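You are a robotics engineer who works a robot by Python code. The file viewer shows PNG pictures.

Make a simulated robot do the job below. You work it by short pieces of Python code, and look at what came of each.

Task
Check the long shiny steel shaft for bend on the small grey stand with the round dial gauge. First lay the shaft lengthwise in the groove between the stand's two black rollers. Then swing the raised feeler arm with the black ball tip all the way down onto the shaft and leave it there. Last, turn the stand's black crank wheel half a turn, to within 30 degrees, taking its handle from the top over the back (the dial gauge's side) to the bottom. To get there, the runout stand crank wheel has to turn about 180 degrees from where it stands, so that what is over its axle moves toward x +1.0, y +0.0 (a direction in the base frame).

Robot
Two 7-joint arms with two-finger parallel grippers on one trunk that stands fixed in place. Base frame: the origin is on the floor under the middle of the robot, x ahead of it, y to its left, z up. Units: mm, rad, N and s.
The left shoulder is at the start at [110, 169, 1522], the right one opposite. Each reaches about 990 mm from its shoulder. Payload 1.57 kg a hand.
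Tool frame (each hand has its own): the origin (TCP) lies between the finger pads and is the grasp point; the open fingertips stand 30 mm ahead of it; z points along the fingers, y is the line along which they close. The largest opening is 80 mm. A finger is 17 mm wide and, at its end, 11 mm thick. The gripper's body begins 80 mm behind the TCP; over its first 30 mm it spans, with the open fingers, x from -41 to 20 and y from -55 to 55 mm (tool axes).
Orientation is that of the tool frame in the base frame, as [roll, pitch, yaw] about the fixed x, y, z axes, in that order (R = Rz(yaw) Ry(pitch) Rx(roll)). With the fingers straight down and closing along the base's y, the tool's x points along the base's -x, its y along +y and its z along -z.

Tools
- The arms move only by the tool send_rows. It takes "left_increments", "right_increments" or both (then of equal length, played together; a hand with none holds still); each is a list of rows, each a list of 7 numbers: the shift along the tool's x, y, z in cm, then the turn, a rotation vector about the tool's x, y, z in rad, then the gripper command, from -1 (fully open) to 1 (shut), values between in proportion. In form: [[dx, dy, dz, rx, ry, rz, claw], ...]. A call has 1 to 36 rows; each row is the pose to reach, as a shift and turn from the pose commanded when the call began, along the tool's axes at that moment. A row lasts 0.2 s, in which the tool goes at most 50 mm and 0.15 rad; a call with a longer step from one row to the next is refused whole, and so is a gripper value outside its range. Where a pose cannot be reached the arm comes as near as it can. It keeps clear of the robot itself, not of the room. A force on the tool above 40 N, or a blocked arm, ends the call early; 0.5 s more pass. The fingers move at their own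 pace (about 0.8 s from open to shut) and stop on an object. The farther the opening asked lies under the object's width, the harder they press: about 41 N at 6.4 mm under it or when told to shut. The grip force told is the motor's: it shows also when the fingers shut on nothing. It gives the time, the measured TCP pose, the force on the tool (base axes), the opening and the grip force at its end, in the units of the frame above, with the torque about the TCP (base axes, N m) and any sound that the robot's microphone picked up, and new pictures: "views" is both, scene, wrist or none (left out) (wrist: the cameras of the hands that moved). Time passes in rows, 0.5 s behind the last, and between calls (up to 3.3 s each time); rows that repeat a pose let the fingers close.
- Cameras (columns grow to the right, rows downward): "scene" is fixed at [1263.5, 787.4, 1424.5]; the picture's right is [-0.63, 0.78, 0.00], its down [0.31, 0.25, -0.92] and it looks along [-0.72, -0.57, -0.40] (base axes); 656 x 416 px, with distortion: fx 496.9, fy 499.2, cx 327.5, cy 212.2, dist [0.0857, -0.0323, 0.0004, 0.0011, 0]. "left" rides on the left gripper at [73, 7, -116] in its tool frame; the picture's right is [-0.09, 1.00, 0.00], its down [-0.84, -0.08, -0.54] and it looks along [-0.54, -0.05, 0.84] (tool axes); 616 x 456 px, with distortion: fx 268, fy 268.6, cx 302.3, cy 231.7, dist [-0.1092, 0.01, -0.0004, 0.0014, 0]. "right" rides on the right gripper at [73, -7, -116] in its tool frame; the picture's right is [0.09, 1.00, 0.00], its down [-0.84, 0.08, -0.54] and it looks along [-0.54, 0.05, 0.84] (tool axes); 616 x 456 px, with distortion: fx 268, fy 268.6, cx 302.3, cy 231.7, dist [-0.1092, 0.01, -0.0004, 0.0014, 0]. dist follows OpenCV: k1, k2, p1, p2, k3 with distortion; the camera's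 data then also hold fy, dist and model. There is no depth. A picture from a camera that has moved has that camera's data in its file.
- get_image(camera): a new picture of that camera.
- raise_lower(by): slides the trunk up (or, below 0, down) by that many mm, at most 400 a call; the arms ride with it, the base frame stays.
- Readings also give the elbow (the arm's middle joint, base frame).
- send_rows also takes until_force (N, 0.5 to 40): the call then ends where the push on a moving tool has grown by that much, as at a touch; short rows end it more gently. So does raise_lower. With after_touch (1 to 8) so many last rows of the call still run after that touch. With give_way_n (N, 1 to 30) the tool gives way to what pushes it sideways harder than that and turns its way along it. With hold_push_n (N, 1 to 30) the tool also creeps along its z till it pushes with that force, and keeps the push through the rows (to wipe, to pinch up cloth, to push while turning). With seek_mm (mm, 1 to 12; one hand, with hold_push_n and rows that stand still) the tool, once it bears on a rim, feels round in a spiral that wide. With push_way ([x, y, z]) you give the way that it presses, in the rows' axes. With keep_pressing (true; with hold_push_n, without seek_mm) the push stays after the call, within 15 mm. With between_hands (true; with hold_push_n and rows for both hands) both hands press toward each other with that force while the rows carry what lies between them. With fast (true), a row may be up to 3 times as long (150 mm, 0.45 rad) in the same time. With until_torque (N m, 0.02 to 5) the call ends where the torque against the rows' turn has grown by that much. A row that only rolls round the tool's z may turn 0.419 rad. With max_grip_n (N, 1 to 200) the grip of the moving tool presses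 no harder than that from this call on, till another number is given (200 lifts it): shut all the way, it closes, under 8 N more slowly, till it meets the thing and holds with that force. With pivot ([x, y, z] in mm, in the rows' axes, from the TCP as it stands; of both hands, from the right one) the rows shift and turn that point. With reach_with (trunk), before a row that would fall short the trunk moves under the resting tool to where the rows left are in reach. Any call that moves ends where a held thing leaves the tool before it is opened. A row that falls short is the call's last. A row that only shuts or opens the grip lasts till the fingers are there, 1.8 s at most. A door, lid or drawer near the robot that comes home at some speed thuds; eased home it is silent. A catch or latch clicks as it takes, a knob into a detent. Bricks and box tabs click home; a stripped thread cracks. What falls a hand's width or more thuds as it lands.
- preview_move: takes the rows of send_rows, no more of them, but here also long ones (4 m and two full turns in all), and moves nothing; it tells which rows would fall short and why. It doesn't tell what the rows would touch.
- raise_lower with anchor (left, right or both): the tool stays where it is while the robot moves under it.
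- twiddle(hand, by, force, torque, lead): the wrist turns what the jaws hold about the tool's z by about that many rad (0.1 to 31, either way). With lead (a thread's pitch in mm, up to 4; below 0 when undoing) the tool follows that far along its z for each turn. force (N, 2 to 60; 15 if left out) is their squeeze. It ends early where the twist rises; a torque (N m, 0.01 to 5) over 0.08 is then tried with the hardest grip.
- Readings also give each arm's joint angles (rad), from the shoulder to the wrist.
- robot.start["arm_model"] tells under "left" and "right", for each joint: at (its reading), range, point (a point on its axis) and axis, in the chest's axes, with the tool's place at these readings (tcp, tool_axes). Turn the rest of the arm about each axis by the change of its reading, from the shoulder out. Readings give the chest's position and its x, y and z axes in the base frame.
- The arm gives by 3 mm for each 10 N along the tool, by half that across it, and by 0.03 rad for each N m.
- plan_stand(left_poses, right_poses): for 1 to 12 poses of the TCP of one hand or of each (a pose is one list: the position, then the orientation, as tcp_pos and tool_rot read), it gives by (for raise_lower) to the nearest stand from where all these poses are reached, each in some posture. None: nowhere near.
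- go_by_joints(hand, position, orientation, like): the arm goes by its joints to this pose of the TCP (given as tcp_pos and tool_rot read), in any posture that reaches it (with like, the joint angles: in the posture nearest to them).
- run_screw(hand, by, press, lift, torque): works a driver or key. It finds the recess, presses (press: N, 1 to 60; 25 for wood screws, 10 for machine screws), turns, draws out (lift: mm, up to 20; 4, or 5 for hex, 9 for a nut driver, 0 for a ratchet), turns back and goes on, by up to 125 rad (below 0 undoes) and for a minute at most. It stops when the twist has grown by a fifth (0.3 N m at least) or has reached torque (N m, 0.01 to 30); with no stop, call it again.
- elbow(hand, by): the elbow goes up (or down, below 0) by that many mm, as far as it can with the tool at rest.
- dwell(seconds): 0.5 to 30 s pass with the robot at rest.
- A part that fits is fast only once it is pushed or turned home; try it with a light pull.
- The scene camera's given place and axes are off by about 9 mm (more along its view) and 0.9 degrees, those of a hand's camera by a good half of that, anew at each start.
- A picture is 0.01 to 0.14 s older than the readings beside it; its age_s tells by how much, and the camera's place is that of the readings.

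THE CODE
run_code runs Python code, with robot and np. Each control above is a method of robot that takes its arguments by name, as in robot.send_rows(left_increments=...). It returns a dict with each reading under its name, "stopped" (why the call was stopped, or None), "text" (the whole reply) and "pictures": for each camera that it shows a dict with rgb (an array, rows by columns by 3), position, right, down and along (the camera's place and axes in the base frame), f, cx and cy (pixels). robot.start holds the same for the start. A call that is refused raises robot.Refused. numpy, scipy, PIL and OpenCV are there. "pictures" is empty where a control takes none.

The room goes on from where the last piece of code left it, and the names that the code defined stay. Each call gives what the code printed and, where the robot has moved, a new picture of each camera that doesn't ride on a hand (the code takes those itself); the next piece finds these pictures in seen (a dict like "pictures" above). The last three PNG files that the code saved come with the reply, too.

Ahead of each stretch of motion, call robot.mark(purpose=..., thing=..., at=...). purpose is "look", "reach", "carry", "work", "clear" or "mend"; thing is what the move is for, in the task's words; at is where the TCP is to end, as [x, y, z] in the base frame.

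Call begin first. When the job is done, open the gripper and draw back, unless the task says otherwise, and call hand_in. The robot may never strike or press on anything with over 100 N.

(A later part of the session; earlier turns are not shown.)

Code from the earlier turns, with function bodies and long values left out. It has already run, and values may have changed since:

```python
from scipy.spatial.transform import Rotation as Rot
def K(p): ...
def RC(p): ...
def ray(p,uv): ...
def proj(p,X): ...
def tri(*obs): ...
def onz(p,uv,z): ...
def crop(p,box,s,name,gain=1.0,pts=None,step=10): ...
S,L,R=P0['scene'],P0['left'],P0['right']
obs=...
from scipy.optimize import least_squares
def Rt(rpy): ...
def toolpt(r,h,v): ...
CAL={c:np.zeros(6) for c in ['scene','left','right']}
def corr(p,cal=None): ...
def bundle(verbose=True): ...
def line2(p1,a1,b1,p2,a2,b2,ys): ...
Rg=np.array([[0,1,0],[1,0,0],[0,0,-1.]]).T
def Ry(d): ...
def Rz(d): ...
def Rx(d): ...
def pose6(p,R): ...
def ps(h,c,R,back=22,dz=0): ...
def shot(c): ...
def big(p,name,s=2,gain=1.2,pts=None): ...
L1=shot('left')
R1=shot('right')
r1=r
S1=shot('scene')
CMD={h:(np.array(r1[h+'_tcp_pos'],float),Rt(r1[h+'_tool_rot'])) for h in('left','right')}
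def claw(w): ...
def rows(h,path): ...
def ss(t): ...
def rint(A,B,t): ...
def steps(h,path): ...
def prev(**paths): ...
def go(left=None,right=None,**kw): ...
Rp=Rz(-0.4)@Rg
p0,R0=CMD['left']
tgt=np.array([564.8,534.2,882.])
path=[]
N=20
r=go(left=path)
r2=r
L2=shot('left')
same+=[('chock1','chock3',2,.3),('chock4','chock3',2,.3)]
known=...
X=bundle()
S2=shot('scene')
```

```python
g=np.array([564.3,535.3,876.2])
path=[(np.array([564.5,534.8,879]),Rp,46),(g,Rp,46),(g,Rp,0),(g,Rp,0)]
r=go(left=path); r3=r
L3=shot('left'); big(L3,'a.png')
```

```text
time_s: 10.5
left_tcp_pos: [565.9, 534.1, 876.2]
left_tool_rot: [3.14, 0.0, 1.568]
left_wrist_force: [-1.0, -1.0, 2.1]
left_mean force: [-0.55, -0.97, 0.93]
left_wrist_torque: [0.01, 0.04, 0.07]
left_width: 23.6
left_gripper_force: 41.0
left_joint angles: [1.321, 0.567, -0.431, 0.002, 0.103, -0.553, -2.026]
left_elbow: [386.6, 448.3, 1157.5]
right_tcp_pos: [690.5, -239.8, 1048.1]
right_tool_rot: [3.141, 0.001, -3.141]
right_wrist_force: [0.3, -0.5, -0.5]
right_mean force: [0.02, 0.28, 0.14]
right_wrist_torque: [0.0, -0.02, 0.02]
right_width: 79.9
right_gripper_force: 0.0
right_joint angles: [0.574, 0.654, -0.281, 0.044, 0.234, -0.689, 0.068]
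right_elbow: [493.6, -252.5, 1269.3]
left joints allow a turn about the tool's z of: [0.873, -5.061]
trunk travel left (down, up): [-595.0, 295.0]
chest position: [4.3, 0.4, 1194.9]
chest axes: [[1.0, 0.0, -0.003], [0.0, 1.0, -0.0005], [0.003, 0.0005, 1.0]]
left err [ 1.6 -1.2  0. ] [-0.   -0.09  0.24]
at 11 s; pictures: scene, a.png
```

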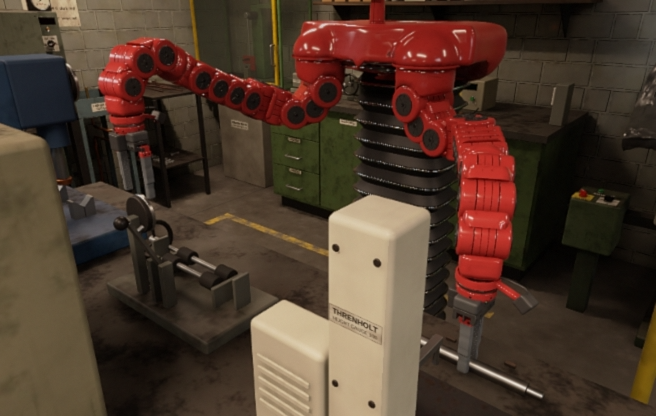

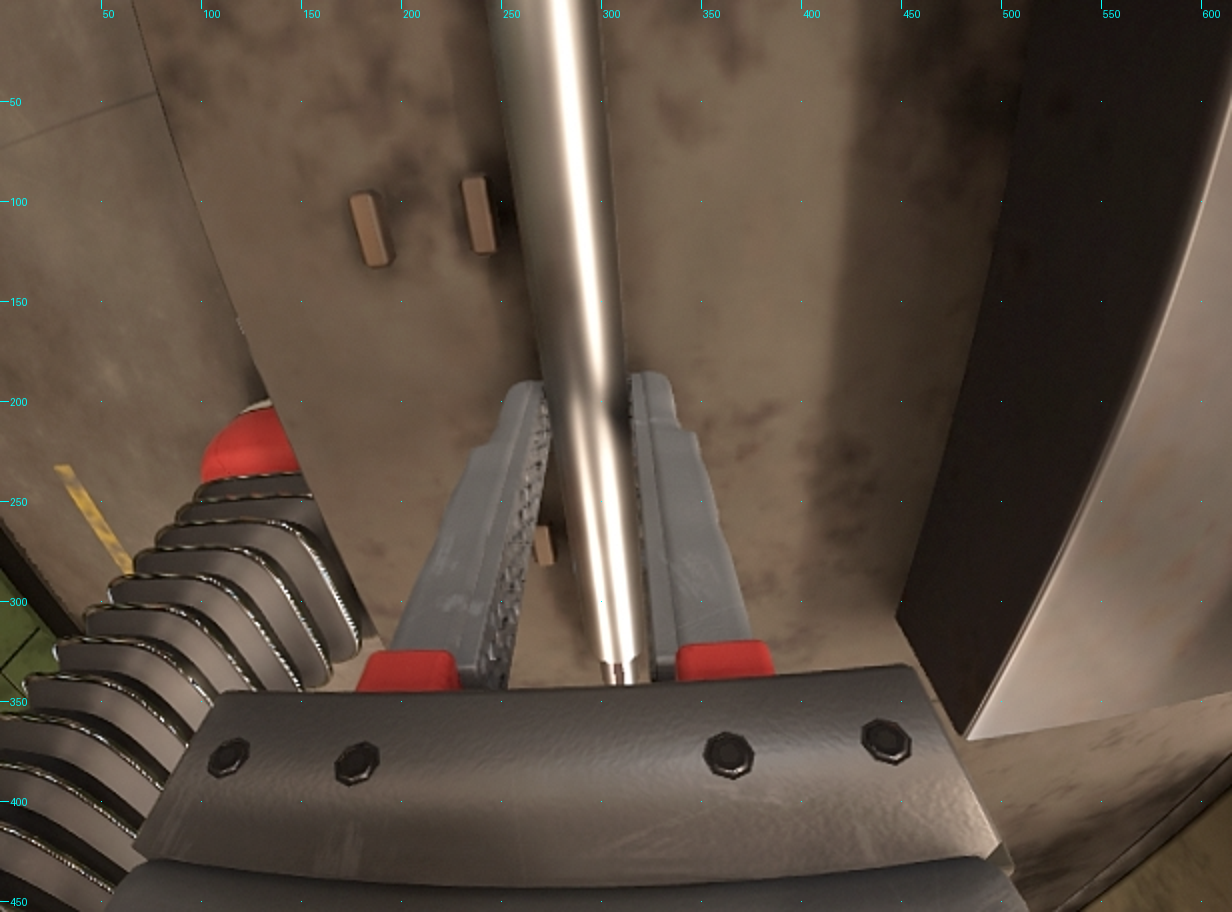

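```python
from scipy.interpolate import PchipInterpolator
def spline(ts,pts,N,ease=True):
    f=PchipInterpolator(ts,np.array(pts,float),axis=0)
    return [f(ss(i/N) if ease else i/N) for i in range(1,N+1)]
# shaft centre x,y,z , lean, yaw
W=[(564.3,535.3,854.2,0,-.4),(564.3,533,885,0,-.4),(575,480,940,2,-.4),(630,290,972,6,-.3),(690,90,978,9,-.2),(711.5,0,972,10,-.15),(712.3,-10,954,10,-.15)]
d=np.r_[0,np.cumsum(np.linalg.norm(np.diff(np.array(W)[:,:3],axis=0),axis=1))]
path=[]
for q in spline(d/d[-1],W,28):
    Rq=Rz(q[4])@Ry(-q[3])@Rg; path.append((q[:3]-22*Rq[:,2],Rq,0))
r=prev(left=path)
```

```text
left 28 (np.float64(34.89630859634276), 0.013990244251728446)
left hand would fall short: row 11, 12, 13, 14, 15, 16, 17, 18, 19, 20, 21, 22, 23, 24, 25, 26, 27, 28 (row 11: joint 3, 6 at its end (1 is at the shoulder); short by 21.0 mm and 0.017 rad; another posture of the arm reaches the last pose; with reach_with the robot looks for a place from which the rows are in reach)
at 11 s; pictures: scene
```

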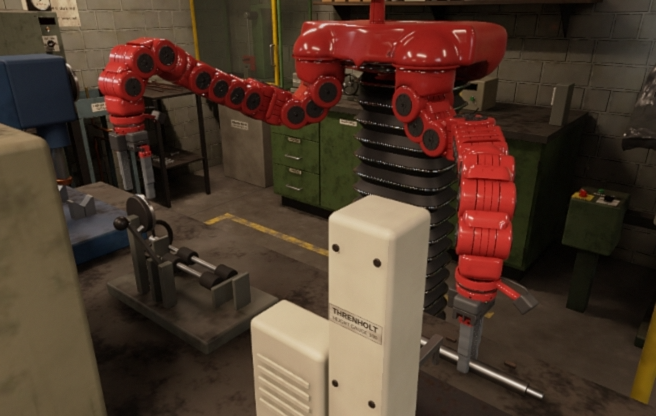

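```python
AM=robot.start['arm_model']
def fk(h,q,chest):
    m=AM[h];Rr=np.eye(3);t=np.zeros(3);pts=[]
    for i in range(7):
        a=np.array(m['axis'][i]);p=np.array(m['point'][i]);Ri=Rot.from_rotvec(a*(q[i]-m['at'][i])).as_matrix()
        pts.append(Rr@p+t+chest)
        t=Rr@(p-Ri@p)+t;Rr=Rr@Ri
    return Rr@np.array(m['tcp'])+t+chest,Rr@np.array(m['tool_axes']).T,np.array(pts)
def ik(h,p,Rw,q0,chest):
    lo,hi=np.array(AM[h]['range']).T
    q0=np.clip(q0,lo+1e-4,hi-1e-4)
    def f(q):
        a,B,_=fk(h,q,chest);return np.r_[a-p,300*Rot.from_matrix(B@Rw.T).as_rotvec(),3*(q-q0)]
    s=least_squares(f,q0,bounds=(lo,hi));return s.x,np.linalg.norm(s.fun[:6])
ch=np.array(r3['chest position'])+[1,0,-4]
print(fk('left',r3['left_joint angles'],ch)[0])
print('plate top',tri((corr(L),(230.5,222)),(corr(L1),(178,336.5))), )
def mk(W,N=28):
    d=np.r_[0,np.cumsum(np.linalg.norm(np.diff(np.array(W)[:,:3],axis=0),axis=1))]
    path=[]
    for q in spline(d/d[-1],W,N):
        Rq=Rz(q[4])@Ry(-q[3])@Rg; path.append((q[:3]-22*Rq[:,2],Rq,0))
    return path
W=[(564.3,535.3,854.2,0,-.4),(565,533,880,0,-.4),(602,480,918,0,-.4),(678,300,950,0,-.3),(700,110,964,2,-.2),(711,5,962,6.5,-.15),(712.3,-10,954,8,-.15)]
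path=mk(W)
q=np.array(r3['left_joint angles'])
for p,Rq,_ in path[::3]:
    q,e_=ik('left',p,Rq,q,ch);w=p-215*Rq[:,2];print(p.round(),round(np.hypot(w[0]-110,w[1]-169)),q.round(2),round(e_,1))
r=prev(left=path)
```

```text
[554.69803613 527.36056185 888.2348567 ]
plate top (array([685.7, 422.6, 896.5]), [[-0.8, -0.4], [1.4, 0.5]])
[564. 535. 879.] 584 [ 1.26  0.54 -0.39  0.03  0.03 -0.58 -2.05] 0.0
[566. 531. 908.] 582 [ 1.28  0.56 -0.4   0.04  0.08 -0.6  -2.03] 0.0
[600. 484. 939.] 582 [ 1.2   0.57 -0.42  0.06  0.12 -0.63 -1.92] 0.0
[637. 414. 957.] 581 [ 1.08  0.58 -0.42  0.08  0.13 -0.66 -1.77] 0.0
[673. 324. 969.] 583 [ 0.9   0.58 -0.41  0.09  0.13 -0.68 -1.6 ] 0.0
[688. 229. 979.] 580 [ 0.75  0.59 -0.42  0.09  0.16 -0.68 -1.43] 0.0
[697. 137. 986.] 582 [ 0.58  0.59 -0.41  0.09  0.16 -0.68 -1.27] 0.0
[704.  59. 986.] 591 [ 0.38  0.58 -0.36  0.1   0.1  -0.68 -1.18] 0.0
[708.   7. 984.] 597 [ 0.25  0.57 -0.34  0.11  0.05 -0.67 -1.12] 0.0
[709. -10. 976.] 597 [ 0.22  0.57 -0.35  0.1   0.03 -0.65 -1.09] 0.0
left 28 (np.float64(32.81815597570789), 0.01700540330267814)
every row is in reach
at 11 s; pictures: scene
```

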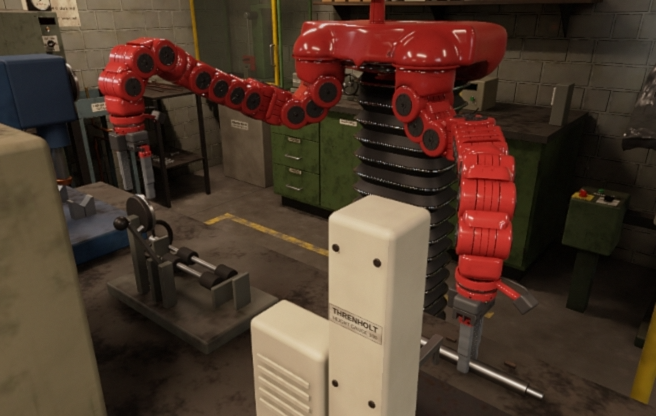

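```python
def show(h,path,q,k=3):
    q=np.array(q)
    for i,(p,Rq,_) in enumerate(path):
        q,e_=ik(h,p,Rq,q,ch);w=p-215*Rq[:,2]
        if i%k==0 or i==len(path)-1: print(i+1,p.round(),round(np.hypot(w[0]-110,w[1]-(169 if h=='left' else -169))),q.round(2),round(e_,1))
for zz in (970,980,990):
    W=[(564.3,535.3,854.2,0,-.4),(566,533,882,0,-.4),(608,480,928,0,-.4),(690,300,zz-4,0,-.3),(708,110,zz,1,-.2),(712,10,zz-6,6,-.15),(712.3,-10,958,8,-.15)]
    path=mk(W); r=prev(left=path)
    if zz==980: show('left',path,r3['left_joint angles'])
```

```text
left 28 (np.float64(33.65864350198504), 0.021622881718961123)
every row is in reach
left 28 (np.float64(33.91484264811287), 0.022781009152895205)
every row is in reach
1 [564. 535. 879.] 584 [ 1.26  0.54 -0.39  0.03  0.03 -0.58 -2.05] 0.0
4 [567. 532. 909.] 583 [ 1.27  0.56 -0.4   0.04  0.08 -0.6  -2.03] 0.0
7 [602. 489. 946.] 587 [ 1.18  0.57 -0.4   0.07  0.1  -0.65 -1.93] 0.0
10 [644. 420. 974.] 590 [ 1.01  0.58 -0.37  0.09  0.13 -0.68 -1.8 ] 0.0
13 [683. 330. 995.] 595 [ 0.76  0.6  -0.3   0.07  0.15 -0.68 -1.68] 0.0
16 [ 699.  233. 1000.] 592 [ 0.61  0.61 -0.31  0.07  0.17 -0.68 -1.5 ] 0.0
19 [ 706.  138. 1002.] 594 [ 0.43  0.61 -0.3   0.07  0.15 -0.68 -1.35] 0.0
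22 [ 709.   57. 1001.] 599 [ 0.26  0.6  -0.28  0.08  0.11 -0.68 -1.23] 0.0
25 [710.   5. 994.] 599 [ 0.19  0.59 -0.3   0.08  0.08 -0.66 -1.14] 0.0
28 [709. -10. 980.] 597 [ 0.19  0.59 -0.32  0.07  0.06 -0.63 -1.1 ] 0.0
left 28 (np.float64(34.30894790035112), 0.023707417472292356)
every row is in reach
at 11 s; pictures: scene
```

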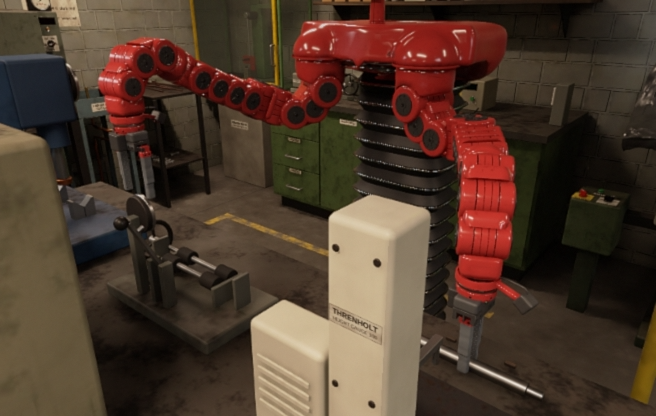

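```python
zz=980
W=[(564.3,535.3,854.2,0,-.4),(566,533,882,0,-.4),(608,480,928,0,-.4),(690,300,zz-4,0,-.3),(708,110,zz,1,-.3),(712,10,zz-6,6,-.3),(712.3,-10,958,8,-.3)]
path=mk(W)
robot.mark(purpose='carry',thing='long shiny steel shaft',at=[709.2,-10,956.5])
r=go(left=path); r4=r
L4,R4,S4=shot('left'),shot('right'),shot('scene')
big(L4,'a.png',pts=proj(corr(L4),[X[k] for k in X if k[:2] not in('sh','ch')]))
crop(R4,(330,110,616,330),4,'b.png',1.3)
crop(S4,(100,180,290,360),6,'c.png',1.5)
```

```text
time_s: 17.2
left_tcp_pos: [711.0, -9.9, 977.9]
left_tool_rot: [3.005, -0.002, 1.568]
left_wrist_force: [0.6, -0.5, -7.2]
left_wrist_torque: [-0.04, 0.0, -0.01]
left_width: 23.6
left_gripper_force: 41.0
left_joint angles: [0.199, 0.586, -0.337, 0.066, 0.056, -0.62, -1.082]
left_elbow: [502.6, 82.3, 1206.6]
right_tcp_pos: [690.5, -240.7, 1048.1]
right_tool_rot: [3.139, -0.001, -3.141]
right_wrist_force: [0.8, -0.6, 0.3]
right_wrist_torque: [-0.02, 0.02, 0.01]
right_width: 79.9
right_gripper_force: 0.0
right_joint angles: [0.588, 0.651, -0.29, 0.049, 0.236, -0.693, 0.075]
right_elbow: [494.6, -256.6, 1265.2]
left joints allow a turn about the tool's z of: [1.92, -4.189]
trunk travel left (down, up): [-595.0, 295.0]
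chest position: [5.1, -0.7, 1197.4]
chest axes: [[1.0, 0.0, -0.0044], [0.0, 1.0, 0.0005], [0.0044, -0.0005, 1.0]]
left err [ 1.8  0.1 -1.9] [0.12 0.17 0.14]
at 17 s; pictures: scene, a.png, b.png, c.png
```

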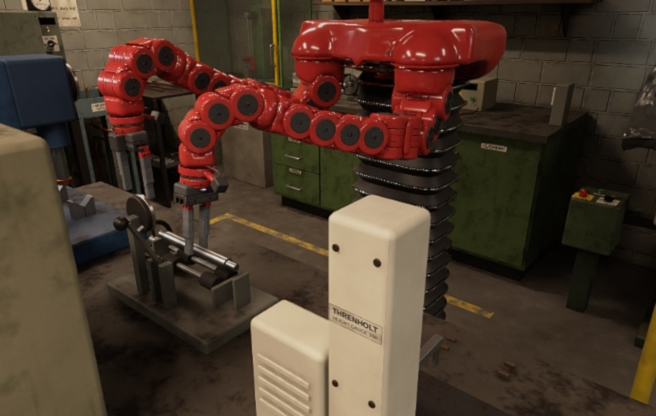

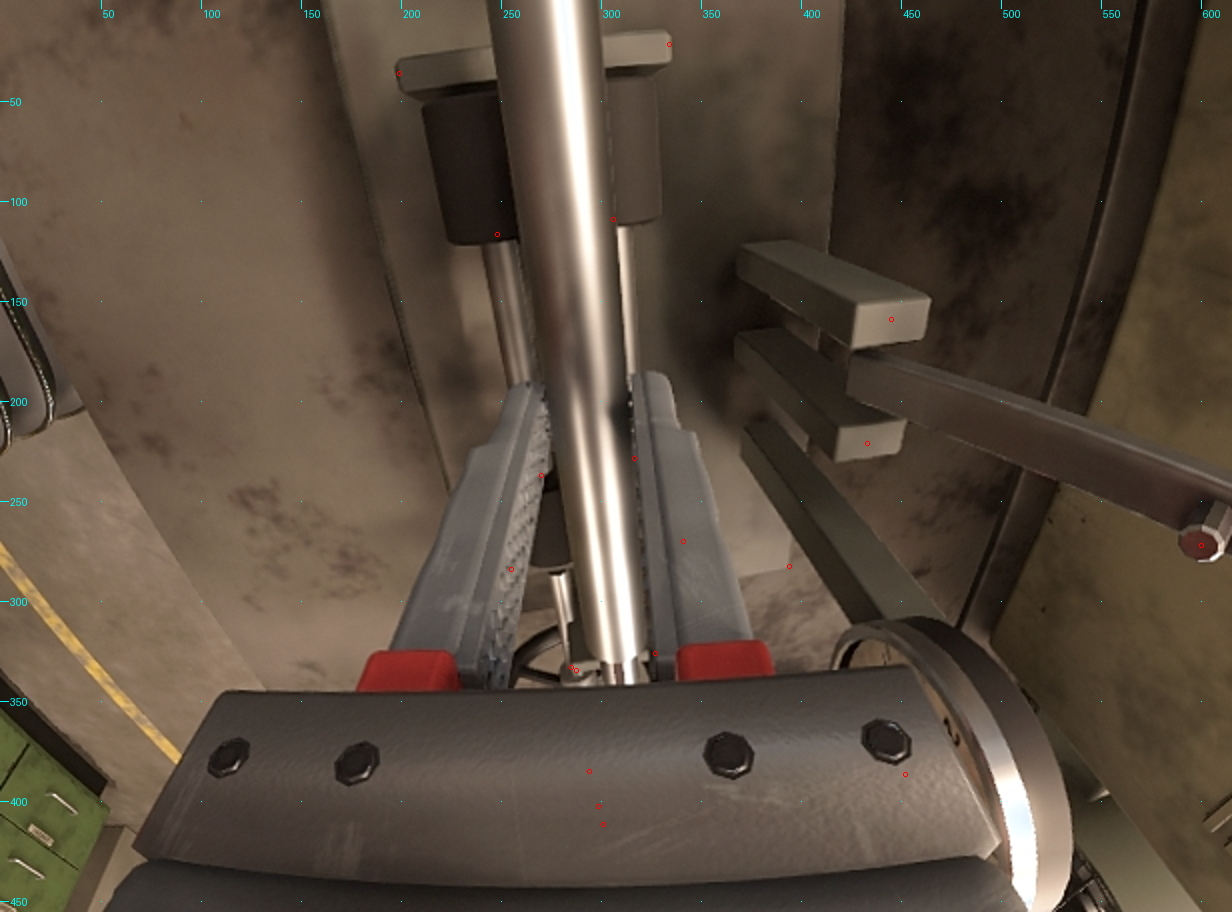

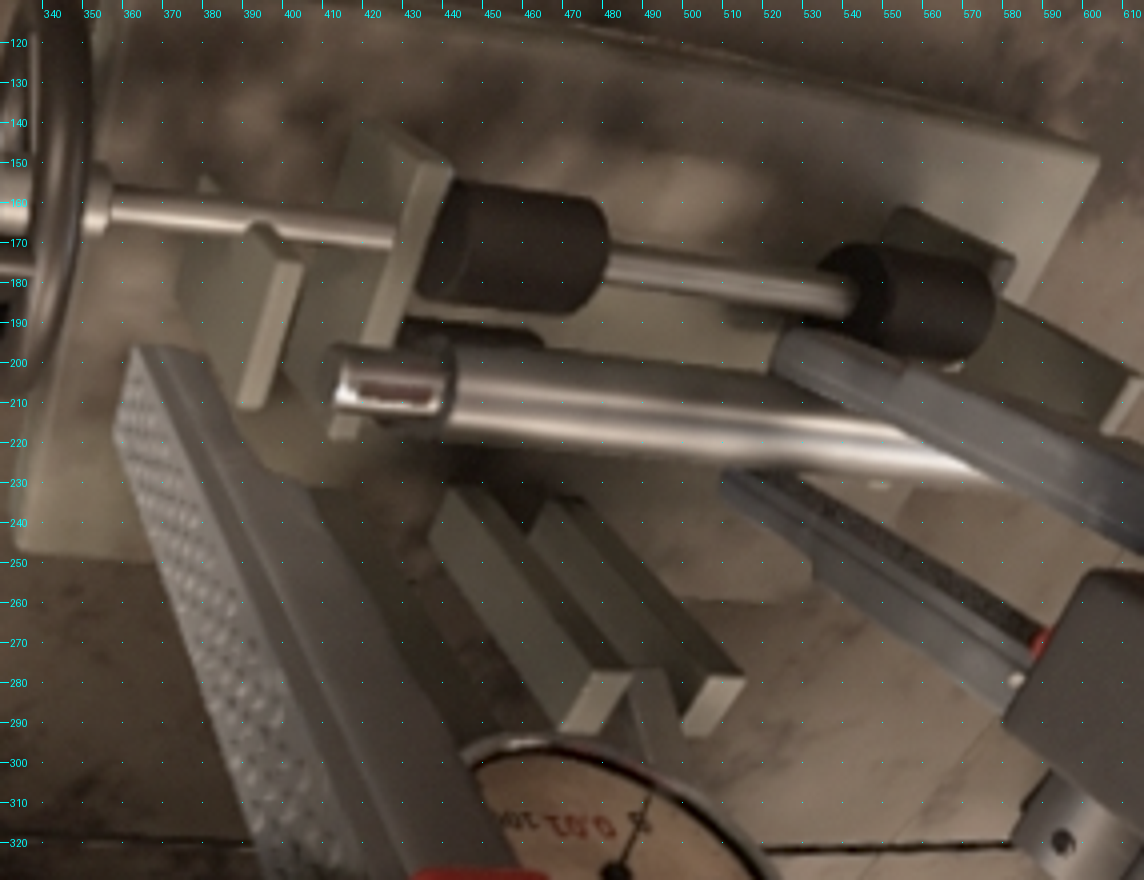

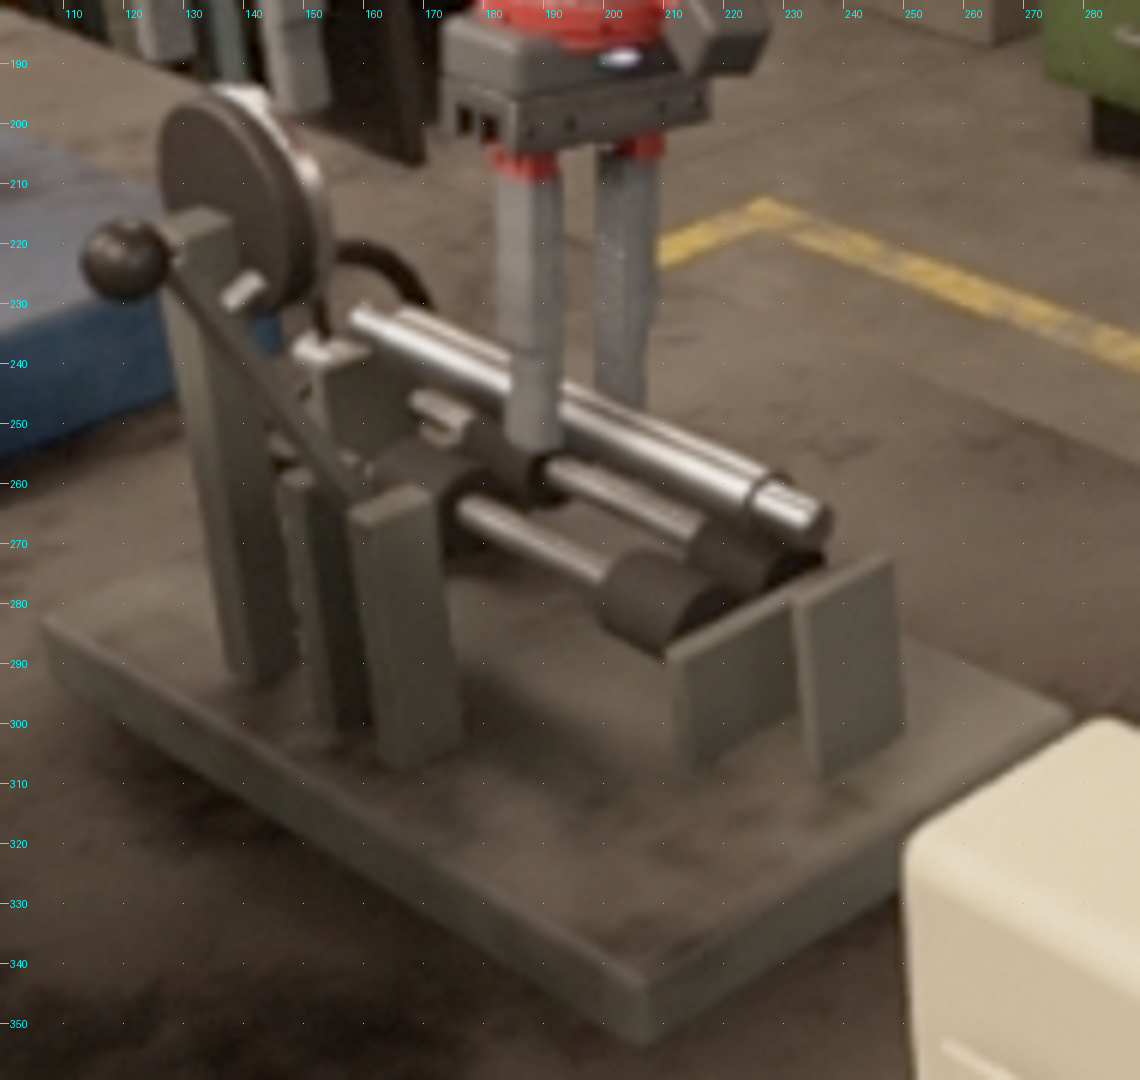

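```python
c=toolpt(r4,'left',(0,0,22));print(c)
print('endR',tri((corr(R4),(413.3,204)),(corr(S4),(159.8,233.5))), onz(corr(R4),(413.3,204),c[2]))
def onx(p,uv,x):
    o,d=ray(p,uv); return o+d*(x-o[0])/d[0]
def ony(p,uv,y):
    o,d=ray(p,uv); return o+d*(y-o[1])/d[1]
print('endL',onz(corr(S4),(235.7,267.5),c[2]),onx(corr(S4),(235.7,267.5),c[0]))
print('stopR in R4',onz(corr(R4),(392,211.5),938.3),onz(corr(R4),(402.5,174.5),938.3))
```

```text
[713.99581283  -9.86478698 956.10495778]
endR (array([ 714.4, -133.5,  953.2]), [[-0.5, 0.5], [0.3, -0.0]]) [ 712.43714522 -134.71819408  956.10495778]
endL [716.05867918 118.27586021 956.10495778] [713.99581283 115.74943345 954.32775541]
stopR in R4 [ 730.73617951 -144.22921382  938.3       ] [ 692.43984997 -144.64177998  938.3       ]
at 17 s; pictures: none, as the robot has not moved
```

```python
p0,Rq=CMD['left']
path=[(p0+[dx,0.3,dz],Rq,0) for dx,dz in [(-.7,-4),(-1.3,-9),(-1.3,-13),(-1.3,-16),(-1.3,-18),(-1.3,-19.5),(-1.3,-21),(-1.3,-22),(-1.3,-23),(-1.3,-24),(-1.3,-25),(-1.3,-26)]]
r=go(left=path,until_force=6); r5=r
L5,R5,S5=shot('left'),shot('right'),shot('scene')
big(L5,'a.png')
crop(R5,(330,110,616,330),4,'b.png',1.3)
crop(S5,(100,180,290,360),6,'c.png',1.5)
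```

```text
time_s: 19.8
left_tcp_pos: [708.4, -11.1, 954.4]
left_tool_rot: [3.005, 0.0, 1.568]
left_wrist_force: [-0.3, -0.3, -5.4]
left_wrist_torque: [0.05, 0.04, 0.07]
left_width: 23.6
left_gripper_force: 41.3
left_joint angles: [0.237, 0.571, -0.367, 0.066, 0.028, -0.604, -1.07]
left_elbow: [498.9, 84.6, 1186.5]
right_tcp_pos: [690.3, -240.9, 1048.2]
right_tool_rot: [3.139, -0.001, -3.141]
right_wrist_force: [0.4, 1.3, -0.6]
right_wrist_torque: [0.02, -0.03, 0.0]
right_width: 79.9
right_gripper_force: 0.0
right_joint angles: [0.588, 0.651, -0.29, 0.049, 0.236, -0.691, 0.075]
right_elbow: [494.6, -256.6, 1265.2]
left joints allow a turn about the tool's z of: [1.92, -4.189]
trunk travel left (down, up): [-595.0, 295.0]
chest position: [4.8, -0.9, 1197.4]
chest axes: [[1.0, 0.0, -0.0042], [0.0, 1.0, 0.0007], [0.0042, -0.0007, 1.0]]
left err [ 0.5 -1.4  0.6] [0.   0.17 0.14]
at 20 s; pictures: scene, a.png, b.png, c.png
```

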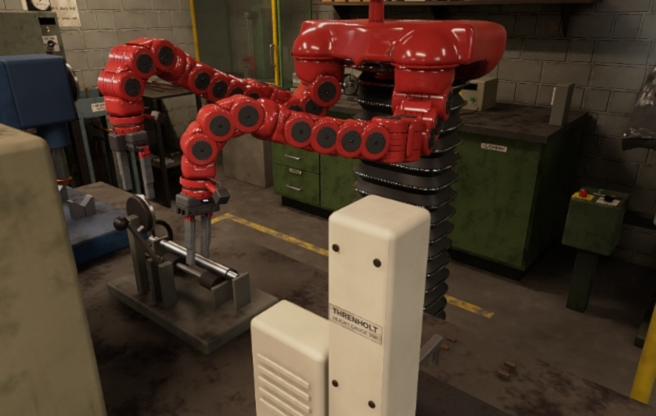

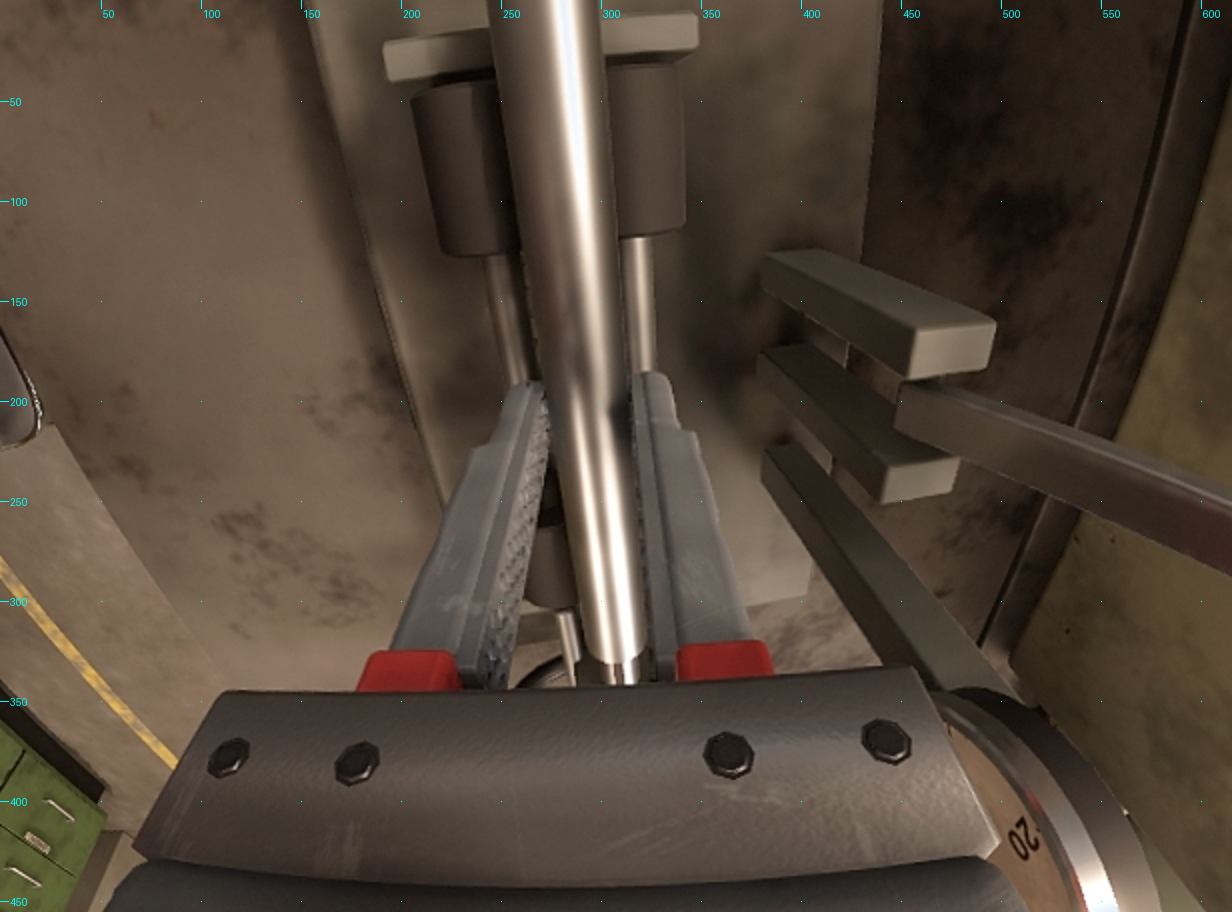

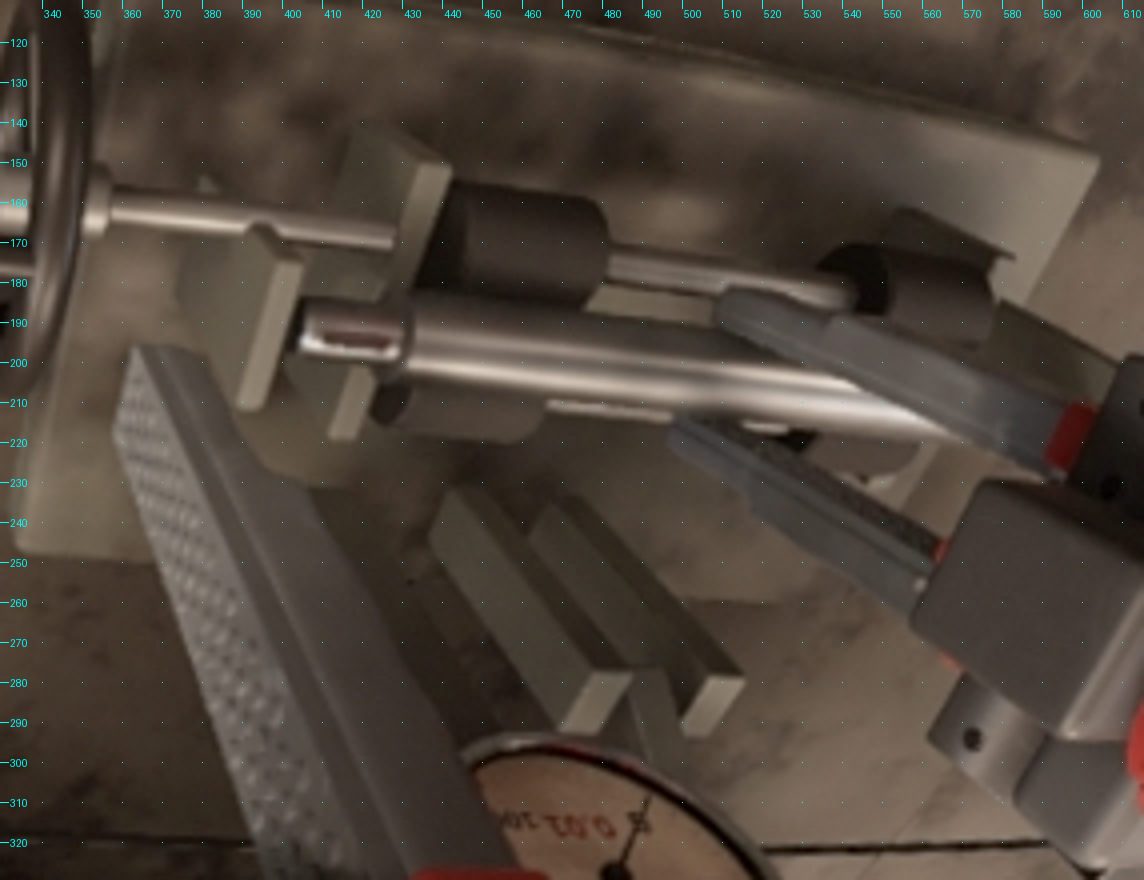

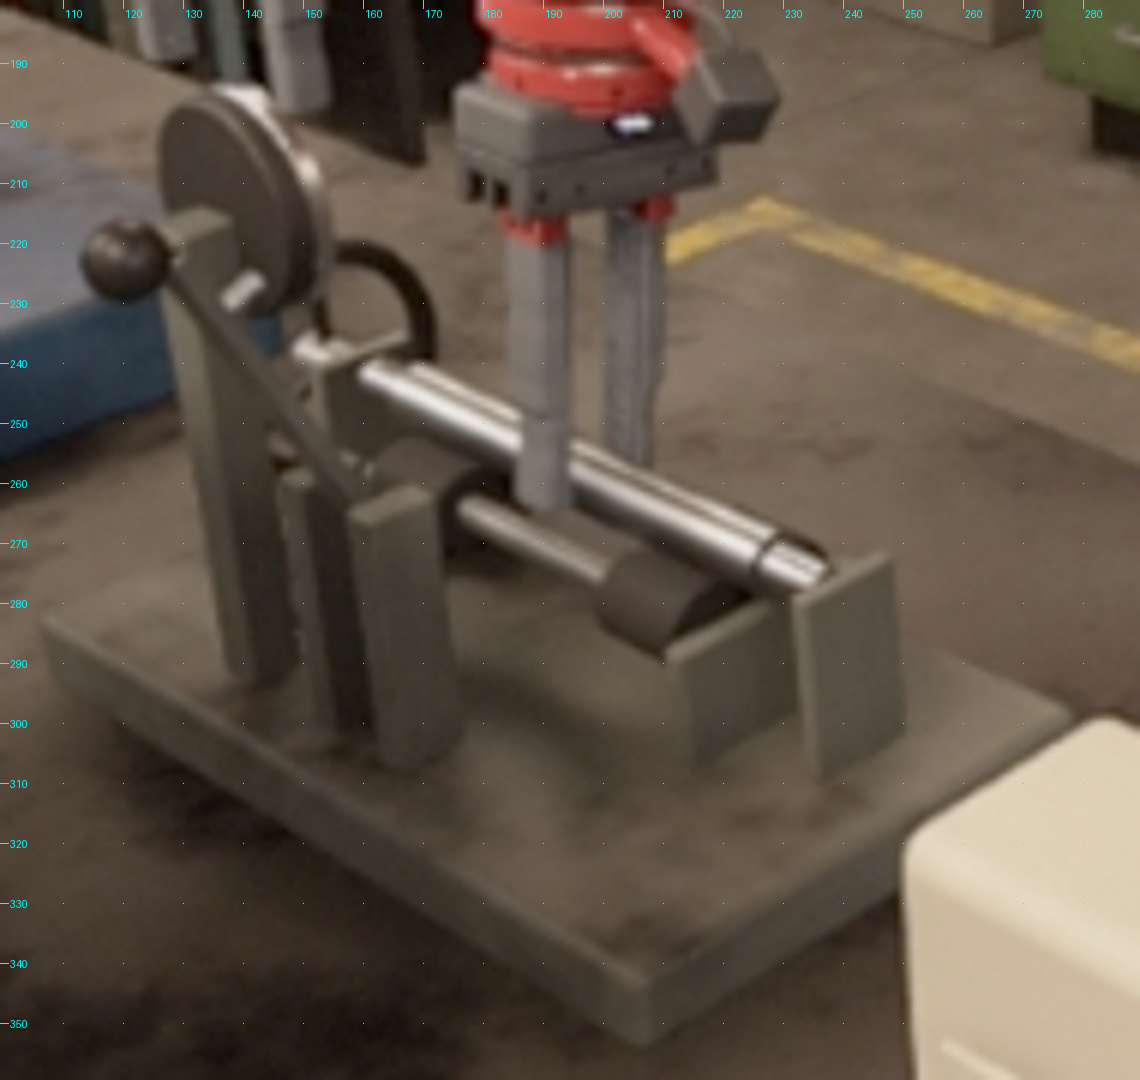

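```python
p0,Rq=CMD['left']
path=[(p0+[0.2,0.3,dz],Rq,0) for dz in (-1,-2,-2.8)]
r=go(left=path,until_force=6); r6=r
# feeler arm geometry, from pictures already taken
crop(L4,(400,130,616,300),5,'a.png',1.4)
crop(L5,(416,140,616,300),5,'b.png',1.4)
```

```text
time_s: 21.1
left_tcp_pos: [708.3, -11.0, 954.4]
left_tool_rot: [3.003, -0.001, 1.567]
left_wrist_force: [1.2, 0.0, -4.2]
left_wrist_torque: [-0.14, 0.0, 0.0]
left_width: 23.6
left_gripper_force: 40.6
left_joint angles: [0.241, 0.569, -0.368, 0.068, 0.026, -0.606, -1.068]
left_elbow: [498.9, 84.6, 1186.5]
right_tcp_pos: [690.5, -240.8, 1048.1]
right_tool_rot: [3.139, -0.001, -3.14]
right_wrist_force: [-0.2, 0.2, 0.3]
right_wrist_torque: [0.02, 0.01, -0.01]
right_width: 79.9
right_gripper_force: 0.1
right_joint angles: [0.586, 0.651, -0.29, 0.049, 0.236, -0.691, 0.073]
right_elbow: [494.1, -254.4, 1266.4]
left joints allow a turn about the tool's z of: [1.92, -4.189]
trunk travel left (down, up): [-597.0, 293.0]
chest position: [5.0, -1.0, 1197.3]
chest axes: [[1.0, 0.0, -0.0042], [0.0, 1.0, 0.0007], [0.0042, -0.0007, 1.0]]
stopped in row 3 (left hand): the force on the tool changed by as much as was asked; the commanded pose now lies on the row's line, as far along as the tool got
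left err [ 0.2 -1.6  3.4] [0.06 0.06 0.08]
at 21 s; pictures: scene, a.png, b.png
```

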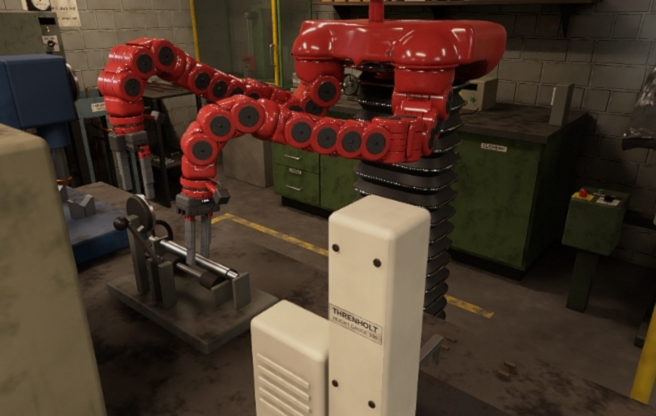

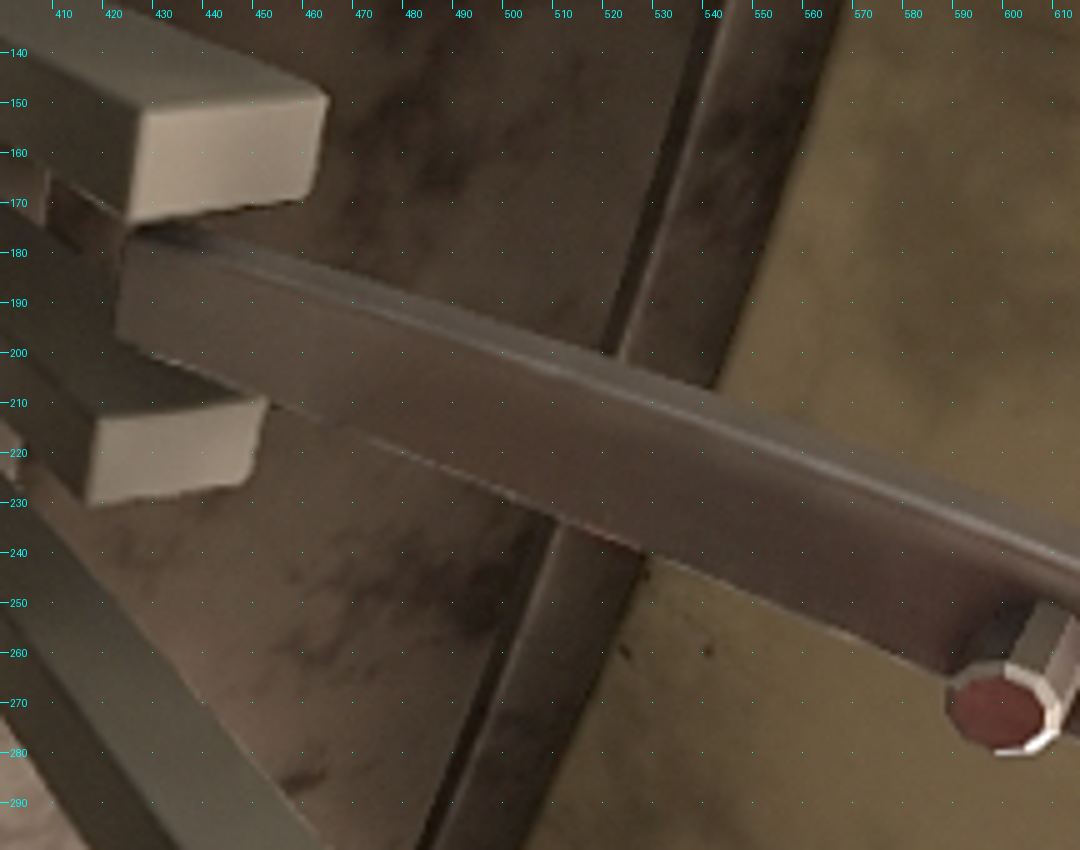

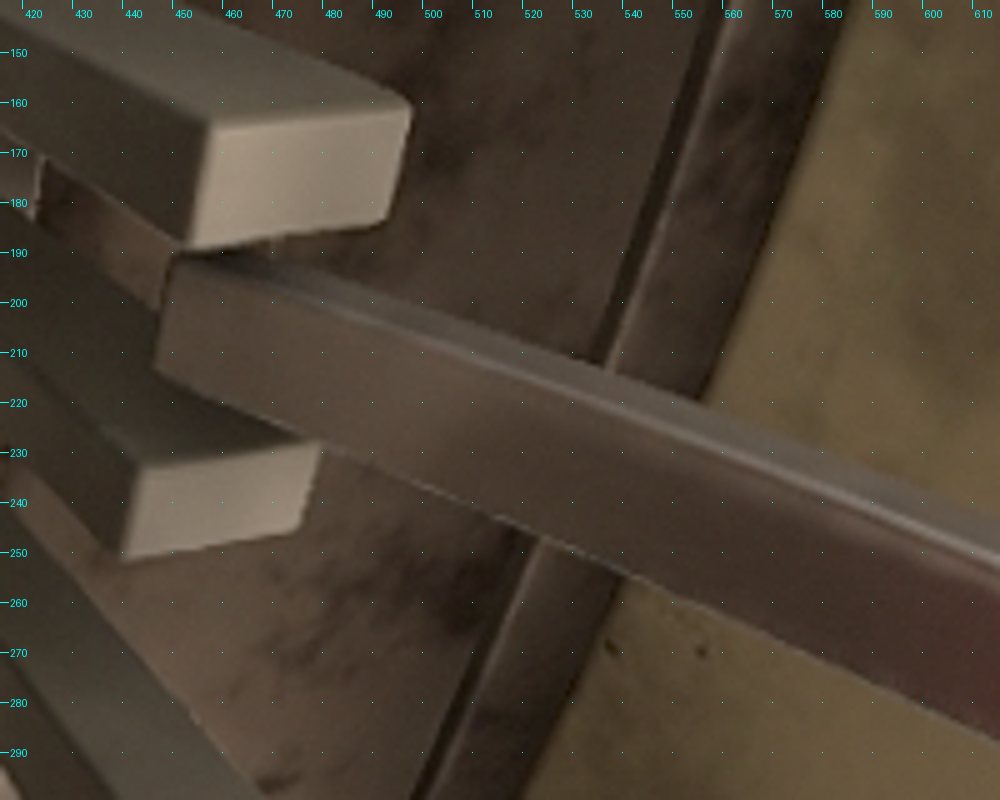

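```python
obs['pin_tip'].append((L4,(599.5,271.3)))
obs['post_top']+= [(L4,(445.3,161)),(L5,(475.5,174.5))]
obs['post2_top']+= [(L4,(435,219.8)),(L5,(459.8,239.3))]
X=bundle(False)
for k in ['pin_tip','post_top','post2_top','ball','dial','handle_bulge','hub_in','rodN_R','rodN_L']: print(k,X[k].round(1))
print(CAL)
for p,a,b,c,d in ((L4,(424.8,175.5),(422.7,197),(600,236),(580,261)),(L5,(449.5,190.5),(446.3,213.5),(600,245.5),(600,281))):
    for hw in (7,8):
        print(hw,[ony(corr(p),uv,y).round(1) for uv,y in((a,-9.5+hw),(b,-9.5-hw),(c,-9.5+hw),(d,-9.5-hw))])
print('ball dia',np.linalg.norm(X['ball']-corr(S)['position'])*np.arccos(ray(S,(120.3,215.8))[1]@ray(S,(120.3,229.8))[1]))
for uv in [(528,347),(522,332),(505,374),(460,294)]: print('dial rim',onx(corr(R1),uv,777).round(1))
print('dial top',ony(corr(S),(139,193.7),-82).round(1))
```

```text
pin_tip [ 822.4   -9.8 1043.9]
post_top [799.3   9.3 963.5]
post2_top [799.6 -28.8 963.4]
ball [ 861.7   -9.2 1064.6]
dial [ 777.6  -80.4 1039. ]
handle_bulge [ 692.2 -245.2  955.4]
hub_in [ 692.1 -181.1  911.6]
rodN_R [693.9 -55.7 911.6]
rodN_L [693.8  36.  911.6]
{'scene': array([ 1.16448381e+00, -2.93473703e+00, -5.74126787e+00,  1.02056556e-02,
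       -2.41142087e-03, -3.79535778e-03]), 'left': array([ 4.97966999e+00,  1.70259433e+00,  2.46033068e+00,  7.35586088e-03,
        4.20935298e-04, -3.76669940e-03]), 'right': array([ 2.42292625, -0.86602429, -2.55112693, -0.00298072,  0.00935487,
        0.00631082])}
7 [array([794.7,  -2.5, 952.8]), array([794.8, -16.5, 953.7]), array([ 832.6,   -2.5, 1032.7]), array([ 831.1,  -16.5, 1030.9])]
8 [array([793.2,  -1.5, 955.1]), array([795.9, -17.5, 951.9]), array([ 830.6,   -1.5, 1033.7]), array([ 832.8,  -17.5, 1030.1])]
7 [array([793.1,  -2.5, 954.6]), array([794.1, -16.5, 954.5]), array([ 822.3,   -2.5, 1014.9]), array([ 824.7,  -16.5, 1020.6])]
8 [array([791.7,  -1.5, 956.5]), array([795.3, -17.5, 953. ]), array([ 820.4,   -1.5, 1015.9]), array([ 826.2,  -17.5, 1020. ])]
ball dia 24.767501110623808
dial rim [ 777.   -47.2 1058.8]
dial rim [ 777.   -42.4 1044.1]
dial rim [ 777.   -83.6 1080. ]
dial rim [ 777.   -79.9 1000.7]
dial top [ 778.1  -82.  1078.2]
at 21 s; pictures: none, as the robot has not moved
```

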